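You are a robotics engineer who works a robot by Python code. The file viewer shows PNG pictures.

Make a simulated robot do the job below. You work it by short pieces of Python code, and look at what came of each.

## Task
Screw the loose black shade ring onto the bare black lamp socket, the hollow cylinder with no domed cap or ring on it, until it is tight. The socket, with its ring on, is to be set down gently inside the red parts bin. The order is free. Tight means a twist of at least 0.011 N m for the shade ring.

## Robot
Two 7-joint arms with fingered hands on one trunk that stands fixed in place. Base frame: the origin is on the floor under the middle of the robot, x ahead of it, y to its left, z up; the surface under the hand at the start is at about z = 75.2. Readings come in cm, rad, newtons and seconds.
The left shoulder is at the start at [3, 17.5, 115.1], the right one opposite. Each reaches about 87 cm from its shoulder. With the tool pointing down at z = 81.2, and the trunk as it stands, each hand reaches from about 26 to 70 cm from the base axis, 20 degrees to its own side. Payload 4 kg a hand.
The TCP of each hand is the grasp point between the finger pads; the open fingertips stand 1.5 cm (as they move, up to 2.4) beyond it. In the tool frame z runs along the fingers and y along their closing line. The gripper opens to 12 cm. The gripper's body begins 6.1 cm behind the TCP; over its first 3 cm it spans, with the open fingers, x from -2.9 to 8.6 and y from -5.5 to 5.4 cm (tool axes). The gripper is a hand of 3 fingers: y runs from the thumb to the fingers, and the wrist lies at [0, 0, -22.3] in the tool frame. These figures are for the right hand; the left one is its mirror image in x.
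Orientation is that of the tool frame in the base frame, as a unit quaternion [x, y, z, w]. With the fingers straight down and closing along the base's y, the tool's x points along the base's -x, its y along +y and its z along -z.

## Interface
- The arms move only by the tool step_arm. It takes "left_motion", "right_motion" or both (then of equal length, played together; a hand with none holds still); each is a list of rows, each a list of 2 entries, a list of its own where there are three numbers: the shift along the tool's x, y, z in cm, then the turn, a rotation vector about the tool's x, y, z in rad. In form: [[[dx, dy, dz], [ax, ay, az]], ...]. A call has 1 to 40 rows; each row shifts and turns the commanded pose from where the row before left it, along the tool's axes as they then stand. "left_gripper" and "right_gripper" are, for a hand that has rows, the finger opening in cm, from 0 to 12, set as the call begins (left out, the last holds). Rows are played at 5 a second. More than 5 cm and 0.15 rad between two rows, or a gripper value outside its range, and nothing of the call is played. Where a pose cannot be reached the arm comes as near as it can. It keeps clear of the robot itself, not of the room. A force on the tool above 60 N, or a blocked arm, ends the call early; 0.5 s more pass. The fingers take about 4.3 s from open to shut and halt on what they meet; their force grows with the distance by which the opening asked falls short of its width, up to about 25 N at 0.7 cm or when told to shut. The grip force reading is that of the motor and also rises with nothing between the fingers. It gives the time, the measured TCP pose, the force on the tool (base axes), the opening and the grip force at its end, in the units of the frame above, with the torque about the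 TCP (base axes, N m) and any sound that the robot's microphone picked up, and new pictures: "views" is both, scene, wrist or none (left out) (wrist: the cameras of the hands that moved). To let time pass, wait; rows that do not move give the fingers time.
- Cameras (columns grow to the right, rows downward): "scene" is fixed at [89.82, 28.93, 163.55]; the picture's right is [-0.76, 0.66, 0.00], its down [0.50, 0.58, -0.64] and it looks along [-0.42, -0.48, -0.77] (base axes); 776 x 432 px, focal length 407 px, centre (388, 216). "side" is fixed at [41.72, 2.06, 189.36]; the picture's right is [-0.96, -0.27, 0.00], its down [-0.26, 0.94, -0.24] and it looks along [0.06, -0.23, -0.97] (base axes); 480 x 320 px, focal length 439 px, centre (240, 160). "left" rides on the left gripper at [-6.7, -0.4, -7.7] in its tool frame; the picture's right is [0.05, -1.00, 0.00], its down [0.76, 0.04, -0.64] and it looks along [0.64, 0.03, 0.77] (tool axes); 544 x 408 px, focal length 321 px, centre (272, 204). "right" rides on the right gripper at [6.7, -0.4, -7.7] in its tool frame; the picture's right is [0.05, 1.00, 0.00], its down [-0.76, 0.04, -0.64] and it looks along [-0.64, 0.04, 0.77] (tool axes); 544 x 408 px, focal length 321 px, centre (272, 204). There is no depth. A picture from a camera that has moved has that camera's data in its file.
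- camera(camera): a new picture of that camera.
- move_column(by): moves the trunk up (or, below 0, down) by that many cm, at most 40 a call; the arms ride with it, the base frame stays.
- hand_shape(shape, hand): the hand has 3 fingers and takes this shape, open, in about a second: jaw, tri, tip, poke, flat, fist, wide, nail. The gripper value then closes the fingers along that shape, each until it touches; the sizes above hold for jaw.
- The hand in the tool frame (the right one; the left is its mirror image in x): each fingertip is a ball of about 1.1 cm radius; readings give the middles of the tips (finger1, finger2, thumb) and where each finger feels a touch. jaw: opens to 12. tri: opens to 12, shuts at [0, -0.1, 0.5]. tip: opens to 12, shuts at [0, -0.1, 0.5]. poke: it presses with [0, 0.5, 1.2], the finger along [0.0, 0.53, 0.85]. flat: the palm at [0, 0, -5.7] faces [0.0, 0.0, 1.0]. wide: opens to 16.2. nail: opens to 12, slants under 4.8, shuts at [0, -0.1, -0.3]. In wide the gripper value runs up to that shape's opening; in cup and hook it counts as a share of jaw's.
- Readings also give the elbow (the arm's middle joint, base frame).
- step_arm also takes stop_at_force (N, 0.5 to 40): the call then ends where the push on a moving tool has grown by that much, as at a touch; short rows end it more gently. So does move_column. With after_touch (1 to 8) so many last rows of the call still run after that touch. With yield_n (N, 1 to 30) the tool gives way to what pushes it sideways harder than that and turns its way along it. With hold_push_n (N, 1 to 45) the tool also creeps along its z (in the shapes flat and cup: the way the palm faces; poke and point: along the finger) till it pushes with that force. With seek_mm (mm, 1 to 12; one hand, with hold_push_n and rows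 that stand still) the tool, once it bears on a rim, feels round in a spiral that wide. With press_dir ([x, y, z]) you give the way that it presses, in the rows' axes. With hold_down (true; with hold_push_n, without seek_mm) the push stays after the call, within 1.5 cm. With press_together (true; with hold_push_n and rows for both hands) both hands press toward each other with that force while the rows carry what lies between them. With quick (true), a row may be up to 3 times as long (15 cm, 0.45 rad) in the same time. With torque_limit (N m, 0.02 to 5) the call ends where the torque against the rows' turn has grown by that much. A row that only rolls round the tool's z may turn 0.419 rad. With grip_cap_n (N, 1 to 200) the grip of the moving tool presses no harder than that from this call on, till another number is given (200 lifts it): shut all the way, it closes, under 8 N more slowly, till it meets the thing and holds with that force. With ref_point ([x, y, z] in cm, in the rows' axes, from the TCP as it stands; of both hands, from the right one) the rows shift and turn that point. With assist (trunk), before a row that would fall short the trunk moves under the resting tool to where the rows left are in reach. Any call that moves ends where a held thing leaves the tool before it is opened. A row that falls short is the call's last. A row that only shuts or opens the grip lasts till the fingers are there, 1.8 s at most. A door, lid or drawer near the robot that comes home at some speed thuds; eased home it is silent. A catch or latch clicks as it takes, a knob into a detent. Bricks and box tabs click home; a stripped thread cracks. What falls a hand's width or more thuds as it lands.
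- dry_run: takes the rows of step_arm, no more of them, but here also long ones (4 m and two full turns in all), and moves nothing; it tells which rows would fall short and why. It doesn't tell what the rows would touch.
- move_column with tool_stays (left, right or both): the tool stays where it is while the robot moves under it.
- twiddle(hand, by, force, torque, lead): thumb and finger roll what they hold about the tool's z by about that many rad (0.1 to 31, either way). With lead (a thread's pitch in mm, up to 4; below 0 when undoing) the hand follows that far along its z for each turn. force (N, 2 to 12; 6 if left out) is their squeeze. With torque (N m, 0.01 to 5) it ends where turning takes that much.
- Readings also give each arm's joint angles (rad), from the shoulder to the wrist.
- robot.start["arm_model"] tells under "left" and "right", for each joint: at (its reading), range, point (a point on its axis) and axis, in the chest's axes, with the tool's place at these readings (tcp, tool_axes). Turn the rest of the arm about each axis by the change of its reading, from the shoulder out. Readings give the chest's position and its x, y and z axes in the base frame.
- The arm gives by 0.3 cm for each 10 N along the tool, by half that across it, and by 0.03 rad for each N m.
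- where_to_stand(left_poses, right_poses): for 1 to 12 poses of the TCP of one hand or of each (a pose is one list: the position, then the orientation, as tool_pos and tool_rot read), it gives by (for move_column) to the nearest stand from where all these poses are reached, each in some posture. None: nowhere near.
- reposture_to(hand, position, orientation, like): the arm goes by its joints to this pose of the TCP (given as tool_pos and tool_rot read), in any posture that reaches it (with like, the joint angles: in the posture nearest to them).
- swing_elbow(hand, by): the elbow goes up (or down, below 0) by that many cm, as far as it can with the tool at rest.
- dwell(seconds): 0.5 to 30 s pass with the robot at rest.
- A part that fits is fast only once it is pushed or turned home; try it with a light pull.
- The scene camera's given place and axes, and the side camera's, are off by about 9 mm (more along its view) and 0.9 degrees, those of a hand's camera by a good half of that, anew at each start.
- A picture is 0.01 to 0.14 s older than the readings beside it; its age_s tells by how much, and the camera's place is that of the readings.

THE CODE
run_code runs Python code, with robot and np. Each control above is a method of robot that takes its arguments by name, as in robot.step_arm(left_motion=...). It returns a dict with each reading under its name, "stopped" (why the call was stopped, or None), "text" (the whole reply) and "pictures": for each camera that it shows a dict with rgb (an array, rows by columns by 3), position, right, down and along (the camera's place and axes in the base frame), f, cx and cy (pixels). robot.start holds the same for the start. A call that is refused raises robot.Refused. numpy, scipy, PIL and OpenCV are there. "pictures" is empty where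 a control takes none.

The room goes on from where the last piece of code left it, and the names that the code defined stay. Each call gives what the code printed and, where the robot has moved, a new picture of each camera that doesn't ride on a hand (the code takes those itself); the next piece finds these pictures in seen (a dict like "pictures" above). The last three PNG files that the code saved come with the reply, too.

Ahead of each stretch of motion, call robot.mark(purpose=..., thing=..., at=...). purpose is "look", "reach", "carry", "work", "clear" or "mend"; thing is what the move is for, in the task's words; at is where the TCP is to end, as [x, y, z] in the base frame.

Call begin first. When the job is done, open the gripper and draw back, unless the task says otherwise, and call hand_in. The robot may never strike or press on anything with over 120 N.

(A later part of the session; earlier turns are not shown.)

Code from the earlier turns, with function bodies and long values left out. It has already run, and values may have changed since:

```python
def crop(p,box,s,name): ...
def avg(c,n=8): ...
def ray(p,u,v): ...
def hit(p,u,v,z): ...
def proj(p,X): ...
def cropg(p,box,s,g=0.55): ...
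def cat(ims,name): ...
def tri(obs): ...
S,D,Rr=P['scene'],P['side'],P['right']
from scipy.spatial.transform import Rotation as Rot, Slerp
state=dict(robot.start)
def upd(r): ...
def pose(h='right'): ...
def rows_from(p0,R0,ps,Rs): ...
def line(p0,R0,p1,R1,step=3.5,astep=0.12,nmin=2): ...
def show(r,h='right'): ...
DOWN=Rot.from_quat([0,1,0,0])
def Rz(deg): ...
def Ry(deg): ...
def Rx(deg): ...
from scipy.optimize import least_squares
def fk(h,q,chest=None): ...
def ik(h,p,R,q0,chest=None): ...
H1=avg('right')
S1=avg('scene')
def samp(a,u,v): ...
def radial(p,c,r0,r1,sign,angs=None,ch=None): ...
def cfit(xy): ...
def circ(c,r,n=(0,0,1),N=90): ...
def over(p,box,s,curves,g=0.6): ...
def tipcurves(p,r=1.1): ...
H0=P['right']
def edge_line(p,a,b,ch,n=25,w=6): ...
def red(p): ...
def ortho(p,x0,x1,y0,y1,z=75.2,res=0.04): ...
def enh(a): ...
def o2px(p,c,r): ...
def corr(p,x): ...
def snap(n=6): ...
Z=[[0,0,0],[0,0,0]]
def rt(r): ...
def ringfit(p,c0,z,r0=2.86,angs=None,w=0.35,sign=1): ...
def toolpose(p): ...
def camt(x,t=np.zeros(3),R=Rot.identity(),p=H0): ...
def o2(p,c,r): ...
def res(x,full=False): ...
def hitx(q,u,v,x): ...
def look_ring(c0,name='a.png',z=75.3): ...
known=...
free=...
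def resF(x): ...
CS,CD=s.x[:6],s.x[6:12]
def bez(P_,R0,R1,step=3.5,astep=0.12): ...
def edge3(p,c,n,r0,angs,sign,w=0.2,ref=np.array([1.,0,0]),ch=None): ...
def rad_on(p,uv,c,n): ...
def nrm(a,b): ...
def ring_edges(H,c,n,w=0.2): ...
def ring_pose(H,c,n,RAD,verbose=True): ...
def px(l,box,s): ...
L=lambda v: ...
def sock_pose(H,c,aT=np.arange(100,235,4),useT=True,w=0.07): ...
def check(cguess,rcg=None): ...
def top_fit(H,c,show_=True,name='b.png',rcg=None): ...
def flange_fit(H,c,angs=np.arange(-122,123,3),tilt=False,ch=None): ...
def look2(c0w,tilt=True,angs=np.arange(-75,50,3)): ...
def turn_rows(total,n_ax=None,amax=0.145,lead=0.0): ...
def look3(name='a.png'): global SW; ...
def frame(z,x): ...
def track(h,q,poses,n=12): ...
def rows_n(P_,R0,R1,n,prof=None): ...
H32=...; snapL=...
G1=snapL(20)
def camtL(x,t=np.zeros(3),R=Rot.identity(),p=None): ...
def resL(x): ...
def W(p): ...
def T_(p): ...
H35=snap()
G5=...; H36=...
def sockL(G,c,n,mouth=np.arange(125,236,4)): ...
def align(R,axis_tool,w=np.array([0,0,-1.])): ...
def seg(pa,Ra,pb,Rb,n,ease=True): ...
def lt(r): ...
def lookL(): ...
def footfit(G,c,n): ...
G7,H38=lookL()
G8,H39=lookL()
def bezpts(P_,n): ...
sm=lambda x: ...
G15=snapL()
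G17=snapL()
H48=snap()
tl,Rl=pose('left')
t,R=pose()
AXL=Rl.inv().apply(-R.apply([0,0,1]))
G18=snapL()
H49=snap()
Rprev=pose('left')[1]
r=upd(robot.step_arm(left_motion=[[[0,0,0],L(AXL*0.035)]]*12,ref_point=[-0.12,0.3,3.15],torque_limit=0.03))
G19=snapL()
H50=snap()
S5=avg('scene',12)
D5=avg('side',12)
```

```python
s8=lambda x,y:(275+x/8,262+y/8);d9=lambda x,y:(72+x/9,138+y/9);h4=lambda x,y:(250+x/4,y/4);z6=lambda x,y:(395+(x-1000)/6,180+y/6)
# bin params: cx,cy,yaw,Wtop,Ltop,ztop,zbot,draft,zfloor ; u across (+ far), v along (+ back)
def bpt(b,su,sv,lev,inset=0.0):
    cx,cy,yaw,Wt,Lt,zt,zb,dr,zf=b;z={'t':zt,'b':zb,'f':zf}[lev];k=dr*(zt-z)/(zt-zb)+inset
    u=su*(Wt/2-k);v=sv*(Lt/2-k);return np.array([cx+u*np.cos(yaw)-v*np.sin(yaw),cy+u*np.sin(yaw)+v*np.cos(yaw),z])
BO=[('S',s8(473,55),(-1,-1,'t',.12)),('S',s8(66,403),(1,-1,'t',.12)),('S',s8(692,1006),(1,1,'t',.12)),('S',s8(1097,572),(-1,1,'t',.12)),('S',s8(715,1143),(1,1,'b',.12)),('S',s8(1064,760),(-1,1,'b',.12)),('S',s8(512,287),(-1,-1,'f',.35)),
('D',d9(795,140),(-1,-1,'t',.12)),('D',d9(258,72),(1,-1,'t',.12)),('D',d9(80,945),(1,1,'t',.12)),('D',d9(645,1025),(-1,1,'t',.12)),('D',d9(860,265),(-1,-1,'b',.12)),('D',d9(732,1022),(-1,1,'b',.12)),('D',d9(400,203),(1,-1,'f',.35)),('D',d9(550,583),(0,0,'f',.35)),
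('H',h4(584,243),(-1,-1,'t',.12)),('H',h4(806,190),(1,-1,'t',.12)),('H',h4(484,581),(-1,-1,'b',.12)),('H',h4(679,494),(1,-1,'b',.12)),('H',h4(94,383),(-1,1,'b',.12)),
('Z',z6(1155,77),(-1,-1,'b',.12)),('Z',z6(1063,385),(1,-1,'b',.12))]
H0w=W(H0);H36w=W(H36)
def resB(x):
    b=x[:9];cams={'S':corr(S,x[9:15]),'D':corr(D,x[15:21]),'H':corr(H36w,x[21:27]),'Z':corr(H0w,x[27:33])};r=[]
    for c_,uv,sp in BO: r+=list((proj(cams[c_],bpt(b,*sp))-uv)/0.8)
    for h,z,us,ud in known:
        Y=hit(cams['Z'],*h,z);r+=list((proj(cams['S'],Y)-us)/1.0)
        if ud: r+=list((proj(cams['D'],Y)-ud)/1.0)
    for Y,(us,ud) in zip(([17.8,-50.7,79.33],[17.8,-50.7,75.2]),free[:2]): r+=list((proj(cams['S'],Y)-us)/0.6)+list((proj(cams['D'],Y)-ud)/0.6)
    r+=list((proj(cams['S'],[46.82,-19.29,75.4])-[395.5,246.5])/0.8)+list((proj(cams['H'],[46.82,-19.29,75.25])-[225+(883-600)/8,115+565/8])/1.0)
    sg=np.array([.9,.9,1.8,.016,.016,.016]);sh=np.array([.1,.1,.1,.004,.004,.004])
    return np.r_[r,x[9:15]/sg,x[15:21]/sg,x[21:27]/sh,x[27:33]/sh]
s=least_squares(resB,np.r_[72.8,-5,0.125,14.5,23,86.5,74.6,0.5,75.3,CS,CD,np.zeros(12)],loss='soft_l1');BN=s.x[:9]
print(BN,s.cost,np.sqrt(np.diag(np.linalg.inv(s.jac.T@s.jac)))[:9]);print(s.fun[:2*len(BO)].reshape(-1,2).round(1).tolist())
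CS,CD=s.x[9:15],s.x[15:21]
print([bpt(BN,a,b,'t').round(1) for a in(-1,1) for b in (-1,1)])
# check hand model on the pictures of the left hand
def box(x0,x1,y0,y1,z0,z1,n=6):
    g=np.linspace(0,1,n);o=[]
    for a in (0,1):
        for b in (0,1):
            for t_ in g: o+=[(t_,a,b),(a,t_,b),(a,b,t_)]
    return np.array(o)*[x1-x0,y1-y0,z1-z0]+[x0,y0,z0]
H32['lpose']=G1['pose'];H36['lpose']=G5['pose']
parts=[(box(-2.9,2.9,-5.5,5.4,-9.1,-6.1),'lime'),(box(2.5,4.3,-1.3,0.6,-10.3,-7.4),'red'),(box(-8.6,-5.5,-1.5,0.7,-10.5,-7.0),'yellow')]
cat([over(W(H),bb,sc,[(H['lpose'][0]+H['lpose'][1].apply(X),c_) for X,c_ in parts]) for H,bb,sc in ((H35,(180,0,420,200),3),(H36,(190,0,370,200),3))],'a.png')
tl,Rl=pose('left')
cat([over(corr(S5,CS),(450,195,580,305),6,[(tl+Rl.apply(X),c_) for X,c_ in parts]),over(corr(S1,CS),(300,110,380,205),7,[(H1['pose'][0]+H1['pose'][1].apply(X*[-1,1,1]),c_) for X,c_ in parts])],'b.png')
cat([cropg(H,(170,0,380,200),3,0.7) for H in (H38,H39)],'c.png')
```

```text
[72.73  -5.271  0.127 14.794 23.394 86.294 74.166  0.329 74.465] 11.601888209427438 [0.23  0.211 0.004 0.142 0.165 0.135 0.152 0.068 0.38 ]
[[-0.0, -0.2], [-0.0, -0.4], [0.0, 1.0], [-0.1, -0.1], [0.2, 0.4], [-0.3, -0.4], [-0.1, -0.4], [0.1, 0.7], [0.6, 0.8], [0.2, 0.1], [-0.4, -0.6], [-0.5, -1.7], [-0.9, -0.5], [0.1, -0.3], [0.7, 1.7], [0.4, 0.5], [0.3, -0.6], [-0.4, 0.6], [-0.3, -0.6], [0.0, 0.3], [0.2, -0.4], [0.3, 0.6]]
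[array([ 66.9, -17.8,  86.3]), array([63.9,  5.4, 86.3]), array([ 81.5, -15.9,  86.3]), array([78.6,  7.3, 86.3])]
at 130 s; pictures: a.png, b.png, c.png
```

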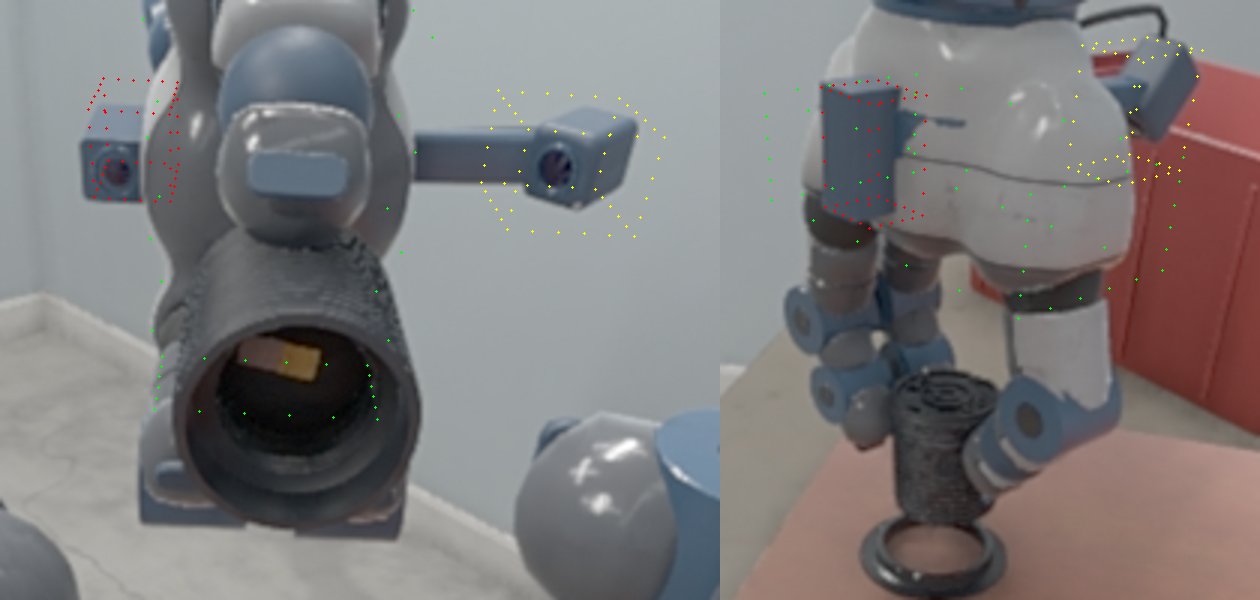

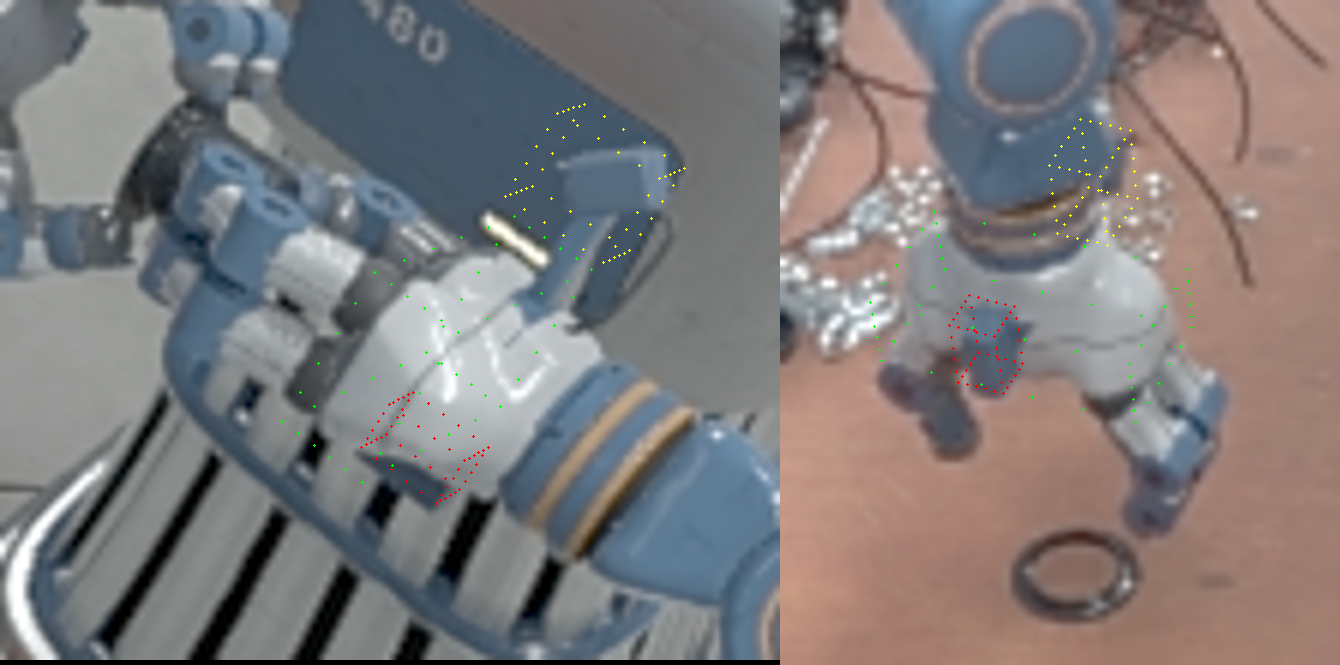

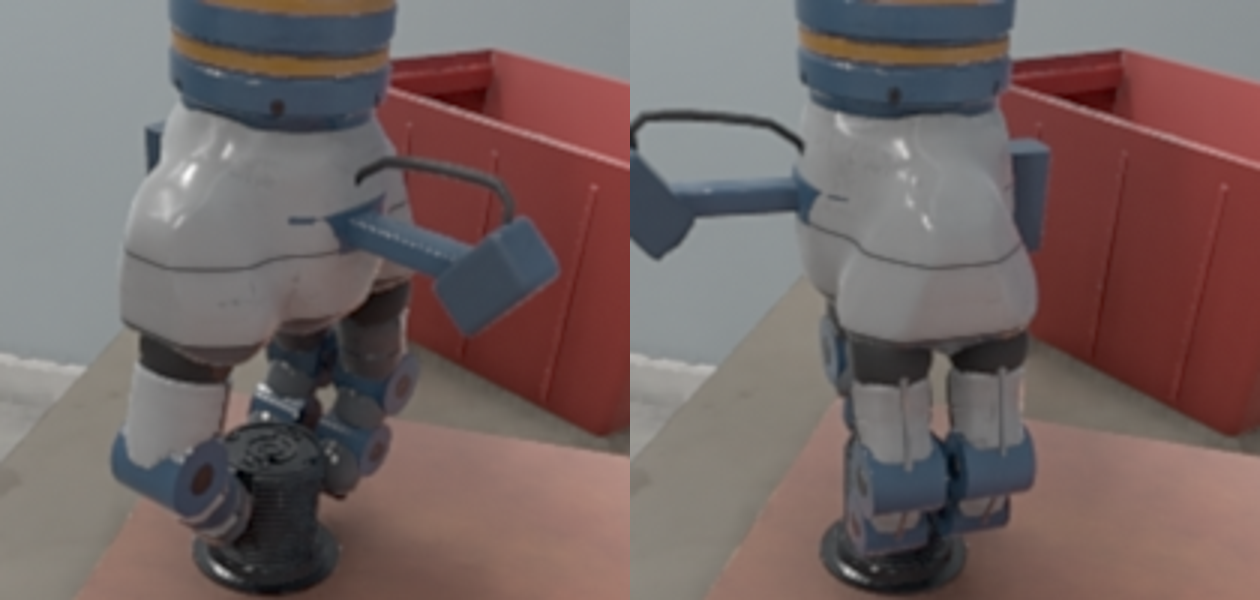

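```python
from scipy.optimize import minimize
def cyl(c,r,z0,z1,n=16,m=5):
    a=np.linspace(0,2*np.pi,n,endpoint=False);return np.array([[c[0]+r*np.cos(x),c[1]+r*np.sin(x),z] for x in a for z in np.linspace(z0,z1,m)])
HANDP={'body':np.r_[box(-2.9,2.9,0,5.3,-9.3,-6.1),box(-1.6,1.6,-5.5,0,-9.3,-6.1),cyl((0,0),3.2,-12.5,-7,m=8),box(-1.5,1.5,-4.2,4.2,-11,-9)],
'wrist':np.r_[cyl((0,0),3.3,-16,-12,m=6),cyl((0,0),4.5,-24,-16,m=6)],
'stub':box(2.5,4.3,-1.1,0.6,-10.3,-7.4),'cam':box(-8.6,-5.5,-1.5,0.7,-10.5,-7.0),
'fing':np.r_[box(-3.0,3.0,2,6.0,-6,-1.5),box(-2.9,2.9,2,5.0,-1.5,1.5),box(-1.6,1.6,-6.6,-2,-6,-1),box(-1.3,1.3,-4.8,-2,-1,1.6)]}
def bin_clear(X):
    cx,cy,yaw,Wt,Lt,zt,zb,dr,zf=BN;d=X[:,:2]-[cx,cy];u=d@[np.cos(yaw),np.sin(yaw)];v=d@[-np.sin(yaw),np.cos(yaw)];z=X[:,2]
    k=dr*np.clip((zt-z)/(zt-zb),0,1)+0.3;dz=np.maximum(z-zt,0);out=[]
    for dd,top in ((u+Wt/2-k,zt),(Wt/2-k-u,zt),(Lt/2-k-1.0*(z>82)-v,zt),(v+Lt/2-k,80.2)):
        dz=z-top;out.append(np.where(dz>0,np.hypot(np.maximum(dd,0),dz),np.where(dd>0,dd,np.maximum(dd,dz))))
    return np.array(out)
PART=np.r_[cyl((-0.13,0.28),2.9,3.2,3.2,24,1)]
def ev(x,h,reach,full=False,usestub=True):
    R=Rot.from_rotvec([x[2],x[3],0])*Rot.from_rotvec([0,0,x[4]])*DOWN;mir=np.array([1,1,1]) if h=='left' else np.array([-1,1,1])
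    g=np.array([0,0.3,0.35]) if h=='left' else np.array([0,0.1,-0.2]);gh=3.0 if h=='left' else 4.0
    t=np.array([x[0],x[1],BN[8]+gh])-R.apply(g)
    cl={k:bin_clear(t+R.apply(v*mir)).min() for k,v in HANDP.items() if usestub or k!='stub'}
    cl['part']=bin_clear(t+R.apply(PART if h=='left' else np.r_[cyl((0,0),1.9,3.8,3.8,24,1),cyl((0,0),2.9,-0.2,-0.2,24,1)])+[0,0,1]).min()
    sh=np.array([3.05,17.5 if h=='left' else -17.5]);w=t+R.apply([0,0,-22.3]);dist=np.linalg.norm(w[:2]-sh);tilt=np.degrees(np.hypot(x[2],x[3]))
    if full: return t,R,{k:round(float(v),2) for k,v in cl.items()},round(dist,2),round(tilt,1),w.round(1)
    return -min(cl.values())+3*max(0,dist-reach)+0.3*max(0,tilt-TM)
rng=np.random.default_rng(0);BEST={}
for h in ('left','right'):
  for TM in (20,26,32,40):
    best=None
    for i in range(8):
        x0=np.array([73,-4,-0.15 if h=='left' else 0.1,-0.3,0.12+(0 if h=='left' else np.pi)])+rng.normal(0,1,5)*[1,2,.1,.08,.4]
        s=minimize(ev,x0,args=(h,63.9),method='Nelder-Mead',options=dict(maxfev=900))
        if best is None or s.fun<best.fun: best=s
    o=ev(best.x,h,63.9,True);BEST[h,TM]=best.x;print(h,TM,best.x,o[2:])
```

```text
left 20 [71.426 -2.026 -0.193 -0.291  0.245] ({'body': -0.36, 'wrist': 1.83, 'stub': -0.43, 'cam': 1.54, 'fing': -0.43, 'part': 3.99}, np.float64(63.9), np.float64(20.0), array([65. ,  2. , 98.8]))
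left 26 [74.2   -1.979 -0.088 -0.445 -0.171] ({'body': 0.4, 'wrist': 1.21, 'stub': 0.4, 'cam': 1.72, 'fing': 0.41, 'part': 1.05}, np.float64(63.9), np.float64(26.0), array([64.4, -0.3, 97.8]))
left 32 [74.564 -4.126 -0.33  -0.437 -0.01 ] ({'body': 1.08, 'wrist': 1.47, 'stub': 0.89, 'cam': 0.87, 'fing': 0.87, 'part': 1.02}, np.float64(63.81), np.float64(31.4), array([65.1,  2.7, 96.9]))
left 40 [74.513 -3.107 -0.23  -0.441  0.114] ({'body': 0.9, 'wrist': 1.48, 'stub': 0.9, 'cam': 0.9, 'fing': 1.04, 'part': 0.91}, np.float64(63.9), np.float64(28.5), array([64.9,  1.6, 97.4]))
right 20 [73.603 -5.888  0.071 -0.342  3.873] ({'body': 0.52, 'wrist': 2.26, 'stub': 0.51, 'cam': 2.07, 'fing': 0.65, 'part': 2.95}, np.float64(63.9), np.float64(20.0), array([66.1, -7.4, 99.2]))
right 26 [75.203 -7.164  0.004 -0.424  3.278] ({'body': 2.11, 'wrist': 2.16, 'stub': 1.25, 'cam': 1.59, 'fing': 1.32, 'part': 1.25}, np.float64(63.9), np.float64(24.3), array([66.1, -7.1, 98.6]))
right 32 [74.945 -5.676  0.124 -0.405  2.89 ] ({'body': 1.35, 'wrist': 2.18, 'stub': 1.31, 'cam': 1.37, 'fing': 1.31, 'part': 1.31}, np.float64(63.9), np.float64(24.3), array([66.3, -8.3, 98.6]))
right 40 [74.92  -4.96   0.144 -0.405  3.251] ({'body': 2.12, 'wrist': 2.17, 'stub': 1.26, 'cam': 1.57, 'fing': 1.3, 'part': 1.26}, np.float64(63.9), np.float64(24.6), array([66.2, -8. , 98.6]))
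at 130 s; pictures: none, as the robot has not moved
```

```python
GC=np.array([0,0.25,0.35]);GH=2.65
def ev2(x,reach,full=False):
    R=Rot.from_rotvec([0,0,x[4]])*DOWN*Rot.from_rotvec([x[2],x[3],0])
    t=np.array([x[0],x[1],BN[8]+GH])-R.apply(GC)
    cl={k:bin_clear(t+R.apply(v)).min() for k,v in HANDP.items()}
    cl['part']=bin_clear(cyl(x[:2],2.9,74.7,74.7,24,1)).min()
    w=t+R.apply([0,0,-22.3]);dist=np.linalg.norm(w[:2]-[3.1,17.5])
    if full: return t,R,{k:round(float(v),2) for k,v in cl.items()},round(dist,2),w.round(1)
    return -min(cl.values())+3*max(0,dist-reach)+20*max(0,abs(x[3])-TY)+20*max(0,abs(x[2])-TX)
C2={}
for reach in (63.4,63.9):
 for TY,TX in ((0.45,0.1),(0.45,0.18),(0.5,0.1),(0.5,0.18),(0.55,0.15)):
    best=None
    for i in range(5):
        s=minimize(ev2,np.array([74.5,-3,0.1,-0.45,0.1])+rng.normal(0,1,5)*[.5,1,.05,.03,.15],args=(reach,),method='Nelder-Mead',options=dict(maxfev=900))
        if best is None or s.fun<best.fun: best=s
    o=ev2(best.x,reach,True);C2[reach,TY,TX]=best.x
    print(reach,TY,TX,best.x,o[2:],robot.where_to_stand(left_poses=[L(o[0])+L(o[1].as_quat())])['text'])
```

```text
63.4 0.45 0.1 [73.877 -1.44   0.09  -0.45   0.057] ({'body': 0.42, 'wrist': 0.66, 'stub': 0.14, 'cam': 1.39, 'fing': 0.15, 'part': 2.28}, np.float64(63.4), array([64. , -0.3, 97.4])) by: None
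63.4 0.45 0.18 [74.1   -2.488  0.18  -0.448 -0.009] ({'body': 0.38, 'wrist': 0.91, 'stub': 0.38, 'cam': 1.1, 'fing': 0.71, 'part': 2.19}, np.float64(63.38), array([64.4,  1.3, 97.2])) by: None
63.4 0.5 0.1 [74.734 -1.949  0.08  -0.497 -0.023] ({'body': 0.58, 'wrist': 0.91, 'stub': 0.58, 'cam': 1.41, 'fing': 0.58, 'part': 1.5}, np.float64(63.4), array([64. , -0.2, 97. ])) by: None
63.4 0.5 0.18 [75.077 -2.304  0.169 -0.499  0.128] ({'body': 0.97, 'wrist': 0.91, 'stub': 0.85, 'cam': 1.24, 'fing': 0.85, 'part': 1.2}, np.float64(63.39), array([63.9, -0.3, 96.7])) by: None
63.4 0.55 0.15 [74.961 -2.051  0.131 -0.502  0.078] ({'body': 0.94, 'wrist': 0.9, 'stub': 0.75, 'cam': 1.33, 'fing': 0.75, 'part': 1.29}, np.float64(63.37), array([63.9, -0.3, 96.8])) by: None
63.9 0.45 0.1 [74.399 -1.838  0.1   -0.451  0.046] ({'body': 0.73, 'wrist': 1.04, 'stub': 0.61, 'cam': 1.16, 'fing': 0.6, 'part': 1.82}, np.float64(63.9), array([64.5, -0.4, 97.4])) by: None
63.9 0.45 0.18 [74.697 -2.429  0.168 -0.452  0.055] ({'body': 0.86, 'wrist': 1.26, 'stub': 0.86, 'cam': 0.98, 'fing': 0.87, 'part': 1.59}, np.float64(63.9), array([64.7,  0.4, 97.2])) by: None
63.9 0.5 0.1 [74.928 -1.742  0.1   -0.5    0.208] ({'body': 0.89, 'wrist': 0.87, 'stub': 0.73, 'cam': 1.42, 'fing': 0.74, 'part': 1.28}, np.float64(63.9), array([63.9, -2.1, 96.9])) by: None
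63.9 0.5 0.18 [75.219 -2.484  0.18  -0.483  0.216] ({'body': 1.16, 'wrist': 1.11, 'stub': 1.01, 'cam': 1.13, 'fing': 1.01, 'part': 1.08}, np.float64(63.9), array([64.2, -1.2, 96.9])) by: None
63.9 0.55 0.15 [74.963 -2.156  0.131 -0.478  0.113] ({'body': 1.2, 'wrist': 1.14, 'stub': 0.92, 'cam': 1.15, 'fing': 0.92, 'part': 1.3}, np.float64(63.9), array([64.3, -0.7, 97.1])) by: None
at 130 s; pictures: scene, side
```

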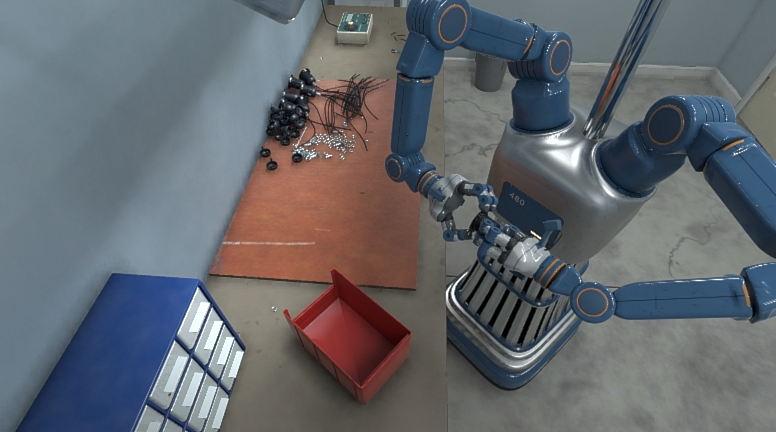

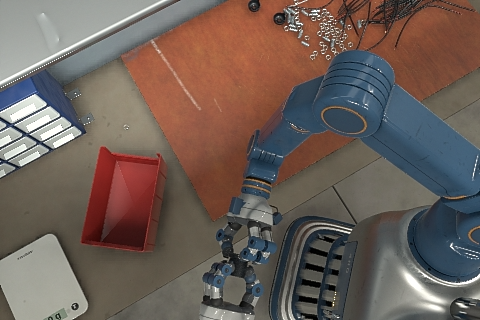

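```python
tl,Rl=pose('left');t,R=pose()
RPARK=np.array([38,-26,104.])
for key in ((63.4,0.55,0.15),(63.9,0.55,0.15)):
  tb,Rb=ev2(C2[key],63.9,True)[:2]
  for dzz in (10,15,18):
    for ex in (0,0.7):
        p=tb+[ex,0,dzz];hv=p-Rb.apply([0,0,15.5])
        ll=[Z]+rows_from(tl,Rl,[hv,0.5*(hv+p),p],[Rb]*3);rr=rows_from(t,R,[RPARK],[R])+[Z]*3
        print(key,dzz,ex,round(np.linalg.norm(p+Rb.apply([0,0,-22.3])-[3.1,17.5,115.1]),2),robot.dry_run(left_motion=ll,right_motion=rr)['text'].split('\n')[0][:260])
```

```text
(63.4, 0.55, 0.15) 10 0 63.91 every row is in reach
(63.4, 0.55, 0.15) 10 0.7 64.58 left hand would fall short: row 4 (row 4: the arm is stretched; short by 0.4 cm and 0.0 rad; the last pose is in reach with the trunk moved by -5.0 cm; with assist the robot looks for a place from which the rows are in reach)
(63.4, 0.55, 0.15) 15 0 63.45 every row is in reach
(63.4, 0.55, 0.15) 15 0.7 64.13 every row is in reach
(63.4, 0.55, 0.15) 18 0 63.37 every row is in reach
(63.4, 0.55, 0.15) 18 0.7 64.04 every row is in reach
(63.9, 0.55, 0.15) 10 0 64.4 every row is in reach
(63.9, 0.55, 0.15) 10 0.7 65.07 left hand would fall short: row 4 (row 4: the arm is stretched; short by 1.0 cm and 0.0 rad; no clear posture reaches the last pose from here; it does with the tool turned by [0.052, -0.524, 0.07] rad about the base axes; with assist the robot looks for a plac
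(63.9, 0.55, 0.15) 15 0 63.97 every row is in reach
(63.9, 0.55, 0.15) 15 0.7 64.64 every row is in reach
(63.9, 0.55, 0.15) 18 0 63.9 every row is in reach
(63.9, 0.55, 0.15) 18 0.7 64.57 every row is in reach
at 130 s; pictures: scene, side
```

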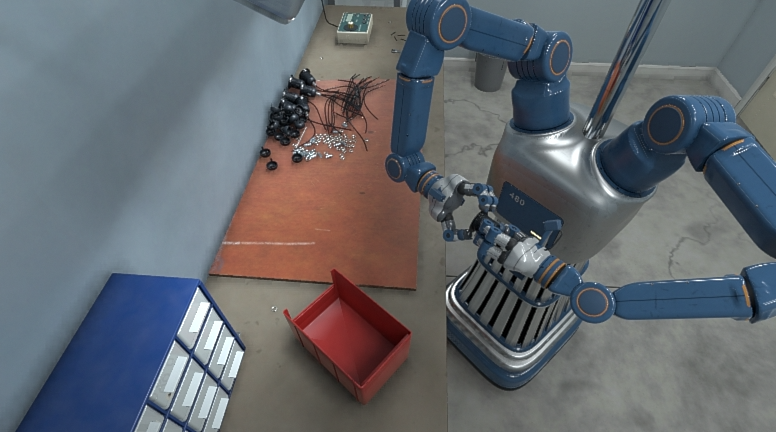

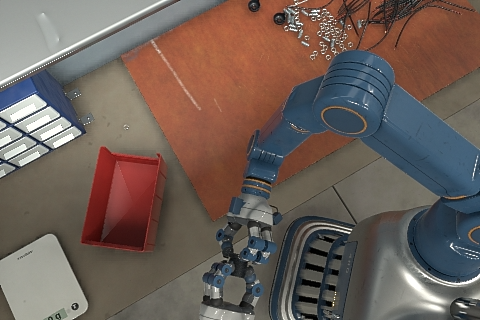

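```python
tl,Rl=pose('left');t,R=pose()
AXL=nrm(-0.015,-0.022)
tgt_ax=Rot.from_rotvec([0.10,-0.45,0]).inv().apply([0,0,1])
k=np.cross(tgt_ax,AXL);rvd=k/np.linalg.norm(k)*np.arcsin(np.linalg.norm(k));print(tgt_ax,rvd)
gc0=np.array([-0.08,0.34,0.33]);shift=-AXL*0.15+np.array([-0.08,0.12,0])
w=np.array([0.4,0.9,1.1,1.1,0.9,0.4]);w/=w.sum()
rows=[Z,Z]+[[L(shift*x),L(rvd*x)] for x in w]
# shifts are along the axes as they then stand: keep them fixed in space
Rc=Rot.identity()
for row in rows[2:]:
    row[0]=L(Rc.inv().apply(row[0]));Rc=Rc*Rot.from_rotvec(row[1])
robot.mark(purpose='reach',thing='lamp socket with its ring, slanted grip for the bin',at=L(tl))
d=robot.dry_run(left_motion=rows)['text'];print(d)
if d.startswith('every'):
    r=upd(robot.step_arm(left_motion=rows,left_gripper=3.9,ref_point=L(gc0)));print(r['text'])
    G20=snapL();H51=snap();D6=avg('side')
    cat([cropg(G20,(120,70,420,330),3,0.5),cropg(H51,(140,50,400,310),3,0.5)],'a.png')
    cropg(D6,(195,225,285,320),8,0.6).save('b.png')
```

```text
[0.434 0.096 0.896] [ 0.121 -0.465 -0.008]
every row is in reach
left fingertips at the last pose, as now bent (base frame): [[43.6, 4.1, 103.7], [44.6, 2.9, 101.1], [39.8, 4.1, 99.9]]
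t: 132.6
left_tool_pos: [42.27, 4.2, 100.82]
left_tool_rot: [0.549, 0.197, -0.499, 0.641]
left_wrist_force: [0.2, 0.5, 0.4]
left_ft_torque: [0.03, -0.03, -0.04]
left_grip_width: 3.81
left_grasp_force: 0.0
left_shape: jaw
left_fingertips: [[-1.46, 3.03, 0.48], [1.45, 3.06, 0.37], [-0.05, -3.1, 0.24]]
left_joint angles: [0.902, 1.497, 0.927, 1.546, 0.274, 1.339, -1.114]
left_elbow: [25.79, 40.51, 107.3]
right_tool_pos: [42.43, 1.0, 100.97]
right_tool_rot: [-0.248, 0.662, 0.662, 0.247]
right_wrist_force: [-0.6, 0.0, -0.5]
right_ft_torque: [-0.01, -0.02, 0.0]
right_grip_width: 4.94
right_grasp_force: 3.6
right_shape: nail
right_fingertips: [[1.52, 3.62, -0.16], [-1.5, 3.47, -0.31], [0.05, -3.73, -0.34]]
right_touch: [[1.18, 2.76, -0.27], [-1.07, 2.61, -0.26], [0.02, -2.68, 0.06]]
right_joint angles: [0.019, 0.951, -0.227, 1.95, 1.388, 1.443, 2.649]
right_elbow: [31.98, -24.44, 129.98]
left joints allow a turn about the tool's z of: [2.443, -4.712]
trunk travel left (down, up): [-21.3, 32.7]
chest position: [0.2, -0.01, 115.11]
chest axes: [[1.0, 0.0, -0.0006], [0.0, 1.0, 0.0], [0.0006, 0.0, 1.0]]
at 133 s; pictures: scene, side, a.png, b.png
```

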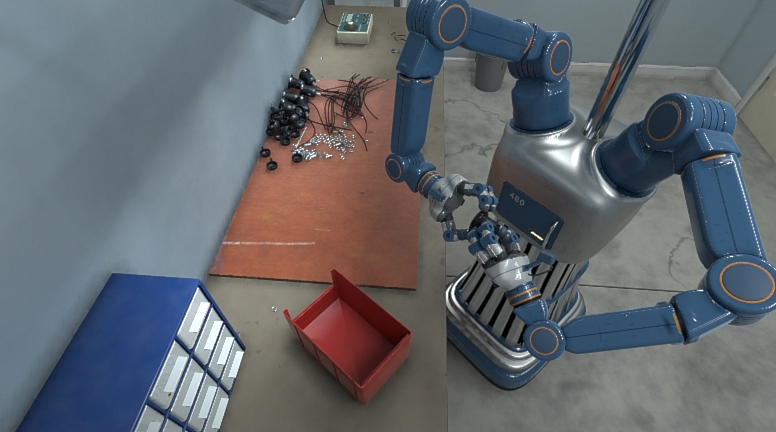

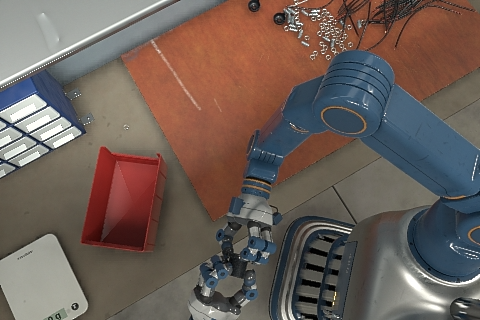

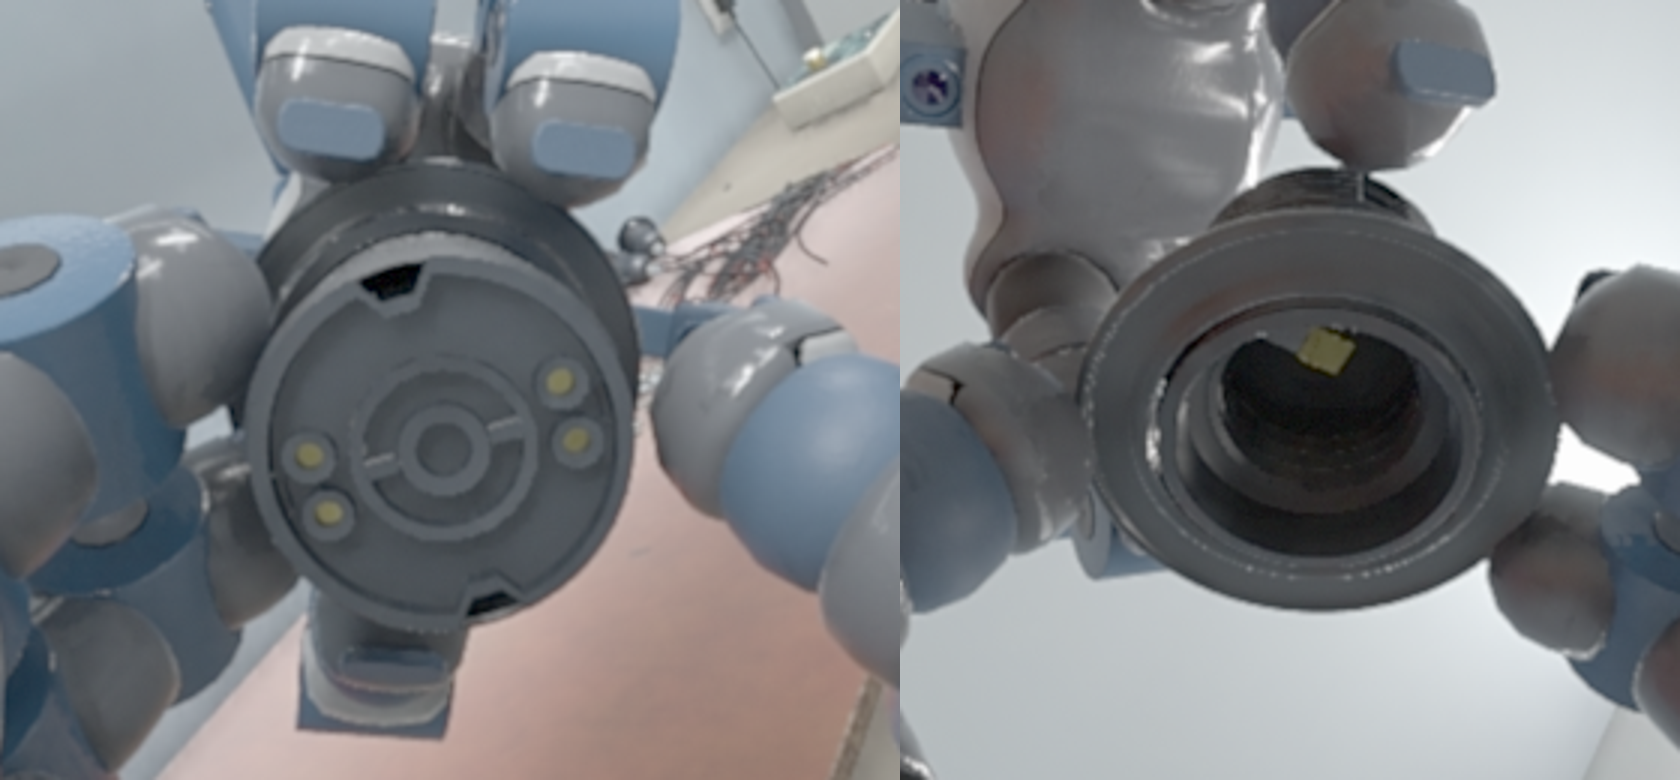

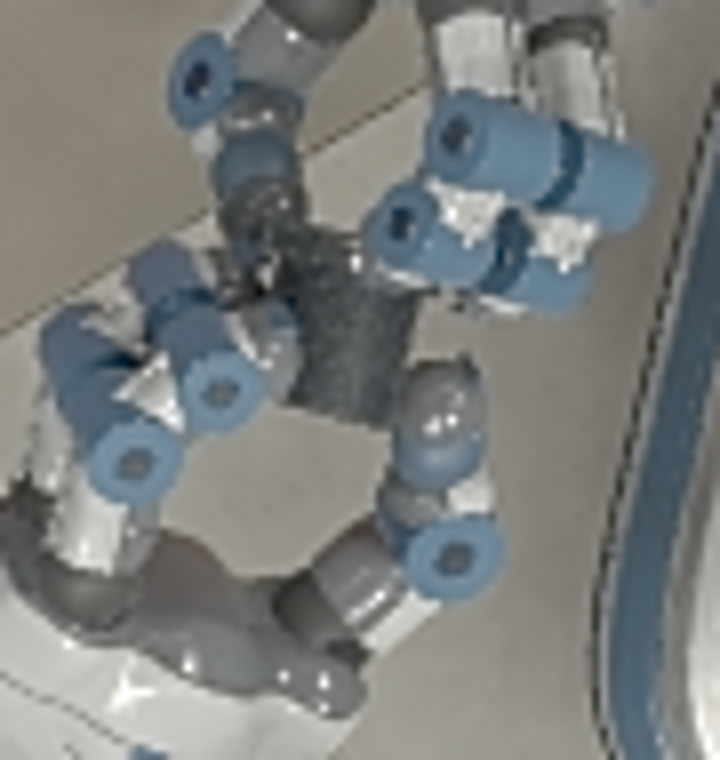

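```python
bb=np.array([120,70,0,0]);q=T_(G20);tl,Rl=pose('left');t,R=pose()
fo3=px([(247,440),(255,385),(285,325),(330,285),(440,257),(520,275),(585,325),(625,390),(634,440),(622,505),(585,565),(540,603),(440,630),(370,617),(300,570),(260,505)],bb,3)
fl3=px([(275,240),(330,188),(440,157),(580,208),(620,265),(638,340)],bb,3)
ax0=Rl.inv().apply(-R.apply([0,0,1]))
def f(x):
    n=nrm(*x[3:]);return np.r_[rad_on(q,fo3,x[:3],n)-1.9,rad_on(q,fl3,x[:3]+n*3.9,n)-2.88]
s=least_squares(f,np.r_[-0.5,0.2,-0.6,ax0[:2]/ax0[2]]);fc,fn=s.x[:3],nrm(*s.x[3:]);print(fc,fn,ax0,s.fun.round(2))
print('from right FK',Rl.inv().apply(t+R.apply([0,0.12,-0.1+3.92])-tl))
for T in list(G20['tips'])+[np.array([2.1,2.4,1.65]),np.array([0.9,2.4,1.65])]:
    d=T-fc;print(T,'axial',round(d@fn,2),'r',round(np.linalg.norm(d-fn*(d@fn)),2))
```

```text
[-0.392  0.301 -0.375] [0.451 0.048 0.891] [0.424 0.102 0.9  ] [-0.01  0.01  0.04  0.04 -0.   -0.01 -0.03  0.    0.02  0.01  0.01  0.02
  0.02  0.01 -0.01 -0.03 -0.05 -0.01  0.02  0.06 -0.   -0.09]
from right FK [-0.421  0.124 -0.504]
[-1.46  3.03  0.48] axial 0.41 r 3.02
[1.45 3.06 0.37] axial 1.63 r 2.99
[-0.05 -3.1   0.24] axial 0.54 r 3.43
[2.1  2.4  1.65] axial 3.03 r 2.35
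[0.9  2.4  1.65] axial 2.49 r 2.0
at 133 s; pictures: none, as the robot has not moved
```

```python
r=upd(robot.step_arm(left_motion=[[L(fn*0.12+[0,0.17,0]),[0,0,0]]]+[Z]*4,left_gripper=0,grip_cap_n=7));print(r['text'])
G21=snapL();H52=snap()
cat([cropg(G21,(120,70,420,330),3,0.5),cropg(H52,(140,50,400,310),3,0.5)],'a.png')
```

```text
t: 133.8
left_tool_pos: [42.23, 3.99, 100.9]
left_tool_rot: [0.545, 0.198, -0.501, 0.642]
left_wrist_force: [-0.6, -0.4, -0.4]
left_mean force: [0.24, 0.37, 0.32]
left_ft_torque: [0.02, 0.03, 0.05]
left_grip_width: 3.12
left_grasp_force: 7.1
left_shape: jaw
left_fingertips: [[-1.51, 2.59, 0.46], [1.53, 2.7, 0.49], [0.01, -2.71, 0.32]]
left_touch: [[-1.25, 1.8, 0.32], [1.37, 2.09, 1.21], [-0.09, -1.66, 0.29]]
left_joint angles: [0.897, 1.504, 0.929, 1.541, 0.279, 1.337, -1.112]
left_elbow: [25.95, 40.37, 106.84]
right_tool_pos: [42.43, 1.0, 100.97]
right_tool_rot: [-0.248, 0.663, 0.662, 0.248]
right_wrist_force: [0.4, 0.2, 0.0]
right_mean force: [-0.33, -0.31, -0.1]
right_ft_torque: [-0.01, 0.02, -0.03]
right_grip_width: 4.92
right_grasp_force: 3.7
right_shape: nail
right_fingertips: [[1.55, 3.57, -0.3], [-1.5, 3.47, -0.31], [-0.06, -3.58, -0.4]]
right_touch: [[1.33, 2.69, -0.04], [-1.06, 2.68, -0.23], [0.07, -2.65, 0.02]]
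right_joint angles: [0.019, 0.951, -0.227, 1.95, 1.388, 1.443, 2.649]
right_elbow: [31.98, -24.44, 129.98]
left joints allow a turn about the tool's z of: [2.443, -4.712]
trunk travel left (down, up): [-21.3, 32.7]
chest position: [0.18, -0.01, 115.11]
chest axes: [[1.0, 0.0, -0.0005], [0.0, 1.0, 0.0], [0.0005, 0.0, 1.0]]
at 134 s; pictures: scene, side, a.png
```

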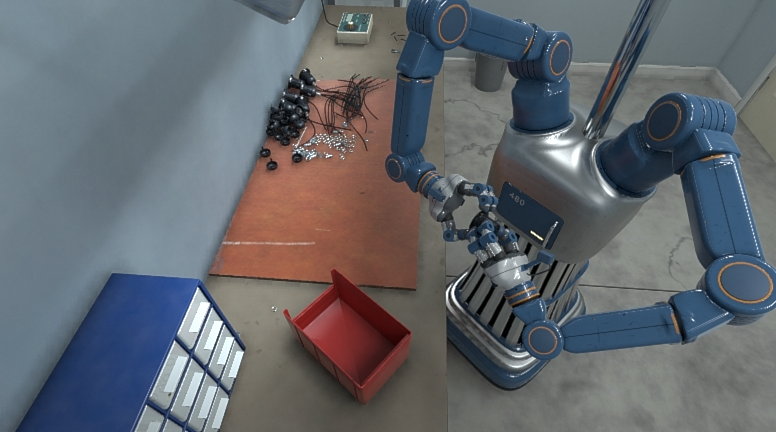

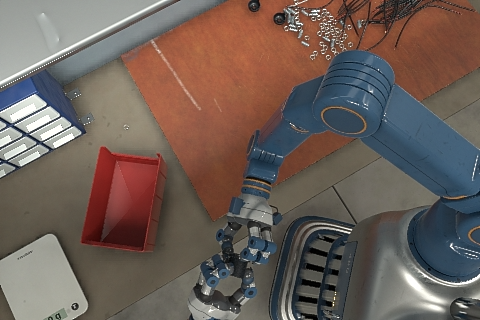

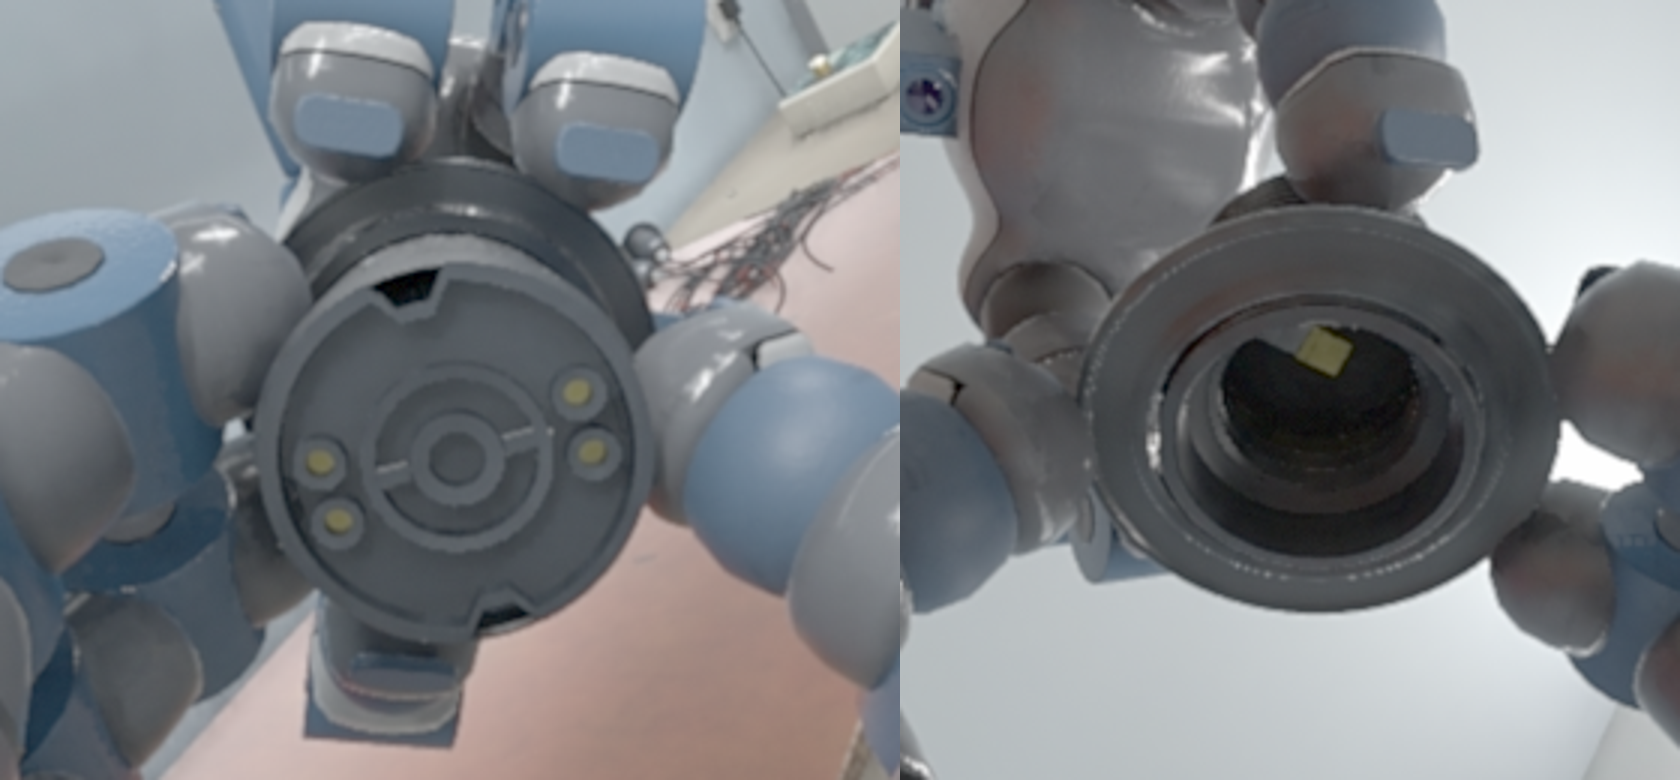

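```python
RPARK=np.array([40,-22,108.])
robot.mark(purpose='clear',thing='shade ring',at=L(RPARK))
r=upd(robot.step_arm(right_motion=[Z],right_gripper=6.0));print(r.get('left_touch'),state['left_grip_width'],state['left_grasp_force'],r.get('right_touch'),state['right_grip_width'])
ok=isinstance(r.get('left_touch'),list) and sum(isinstance(x,list) for x in r['left_touch'])==3 and not r.get('right_touch') and abs(state['left_grip_width']-3.12)<0.2
if ok:
    t,R=pose()
    r=upd(robot.step_arm(right_motion=rows_n([t,t+[0,-12,0],RPARK],R,R,10)));print(r['text'])
G22=snapL();H53=snap()
cat([cropg(G22,(120,70,420,330),3,0.5),cropg(H53,(180,0,380,150),3,0.5)],'a.png')
```

```text
[[-1.15, 1.78, 0.35], [1.43, 1.98, 1.26], [-0.07, -1.76, 0.31]] 3.12 6.9 None 6.09
t: 137.4
left_tool_pos: [42.24, 3.99, 100.89]
left_tool_rot: [0.545, 0.198, -0.501, 0.642]
left_wrist_force: [-0.5, -0.2, -0.6]
left_ft_torque: [0.01, 0.0, -0.04]
left_grip_width: 2.95
left_grasp_force: 7.6
left_shape: jaw
left_fingertips: [[-1.51, 2.59, 0.54], [1.55, 2.63, 0.35], [0.01, -2.71, 0.32]]
left_touch: [[-1.13, 1.76, 0.41], [1.26, 2.0, 0.96], [-0.08, -1.73, 0.31]]
left_joint angles: [0.897, 1.504, 0.929, 1.541, 0.279, 1.339, -1.112]
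left_elbow: [25.98, 40.2, 106.67]
right_tool_pos: [39.98, -22.27, 108.02]
right_tool_rot: [-0.248, 0.662, 0.662, 0.247]
right_wrist_force: [-0.3, -0.1, 0.8]
right_ft_torque: [-0.02, 0.0, -0.02]
right_grip_width: 6.08
right_grasp_force: 0.1
right_shape: nail
right_fingertips: [[1.47, 4.07, 0.14], [-1.51, 4.07, 0.12], [0.02, -4.21, 0.07]]
right_joint angles: [0.326, 0.719, -0.431, 1.765, 0.998, 1.85, 2.836]
right_elbow: [25.65, -33.91, 133.48]
right joints allow a turn about the tool's z of: [0.175, -6.283]
trunk travel left (down, up): [-21.3, 32.7]
chest position: [0.18, 0.0, 115.11]
chest axes: [[1.0, 0.0, -0.0005], [0.0, 1.0, -0.0001], [0.0005, 0.0001, 1.0]]
at 137 s; pictures: scene, side, a.png
```

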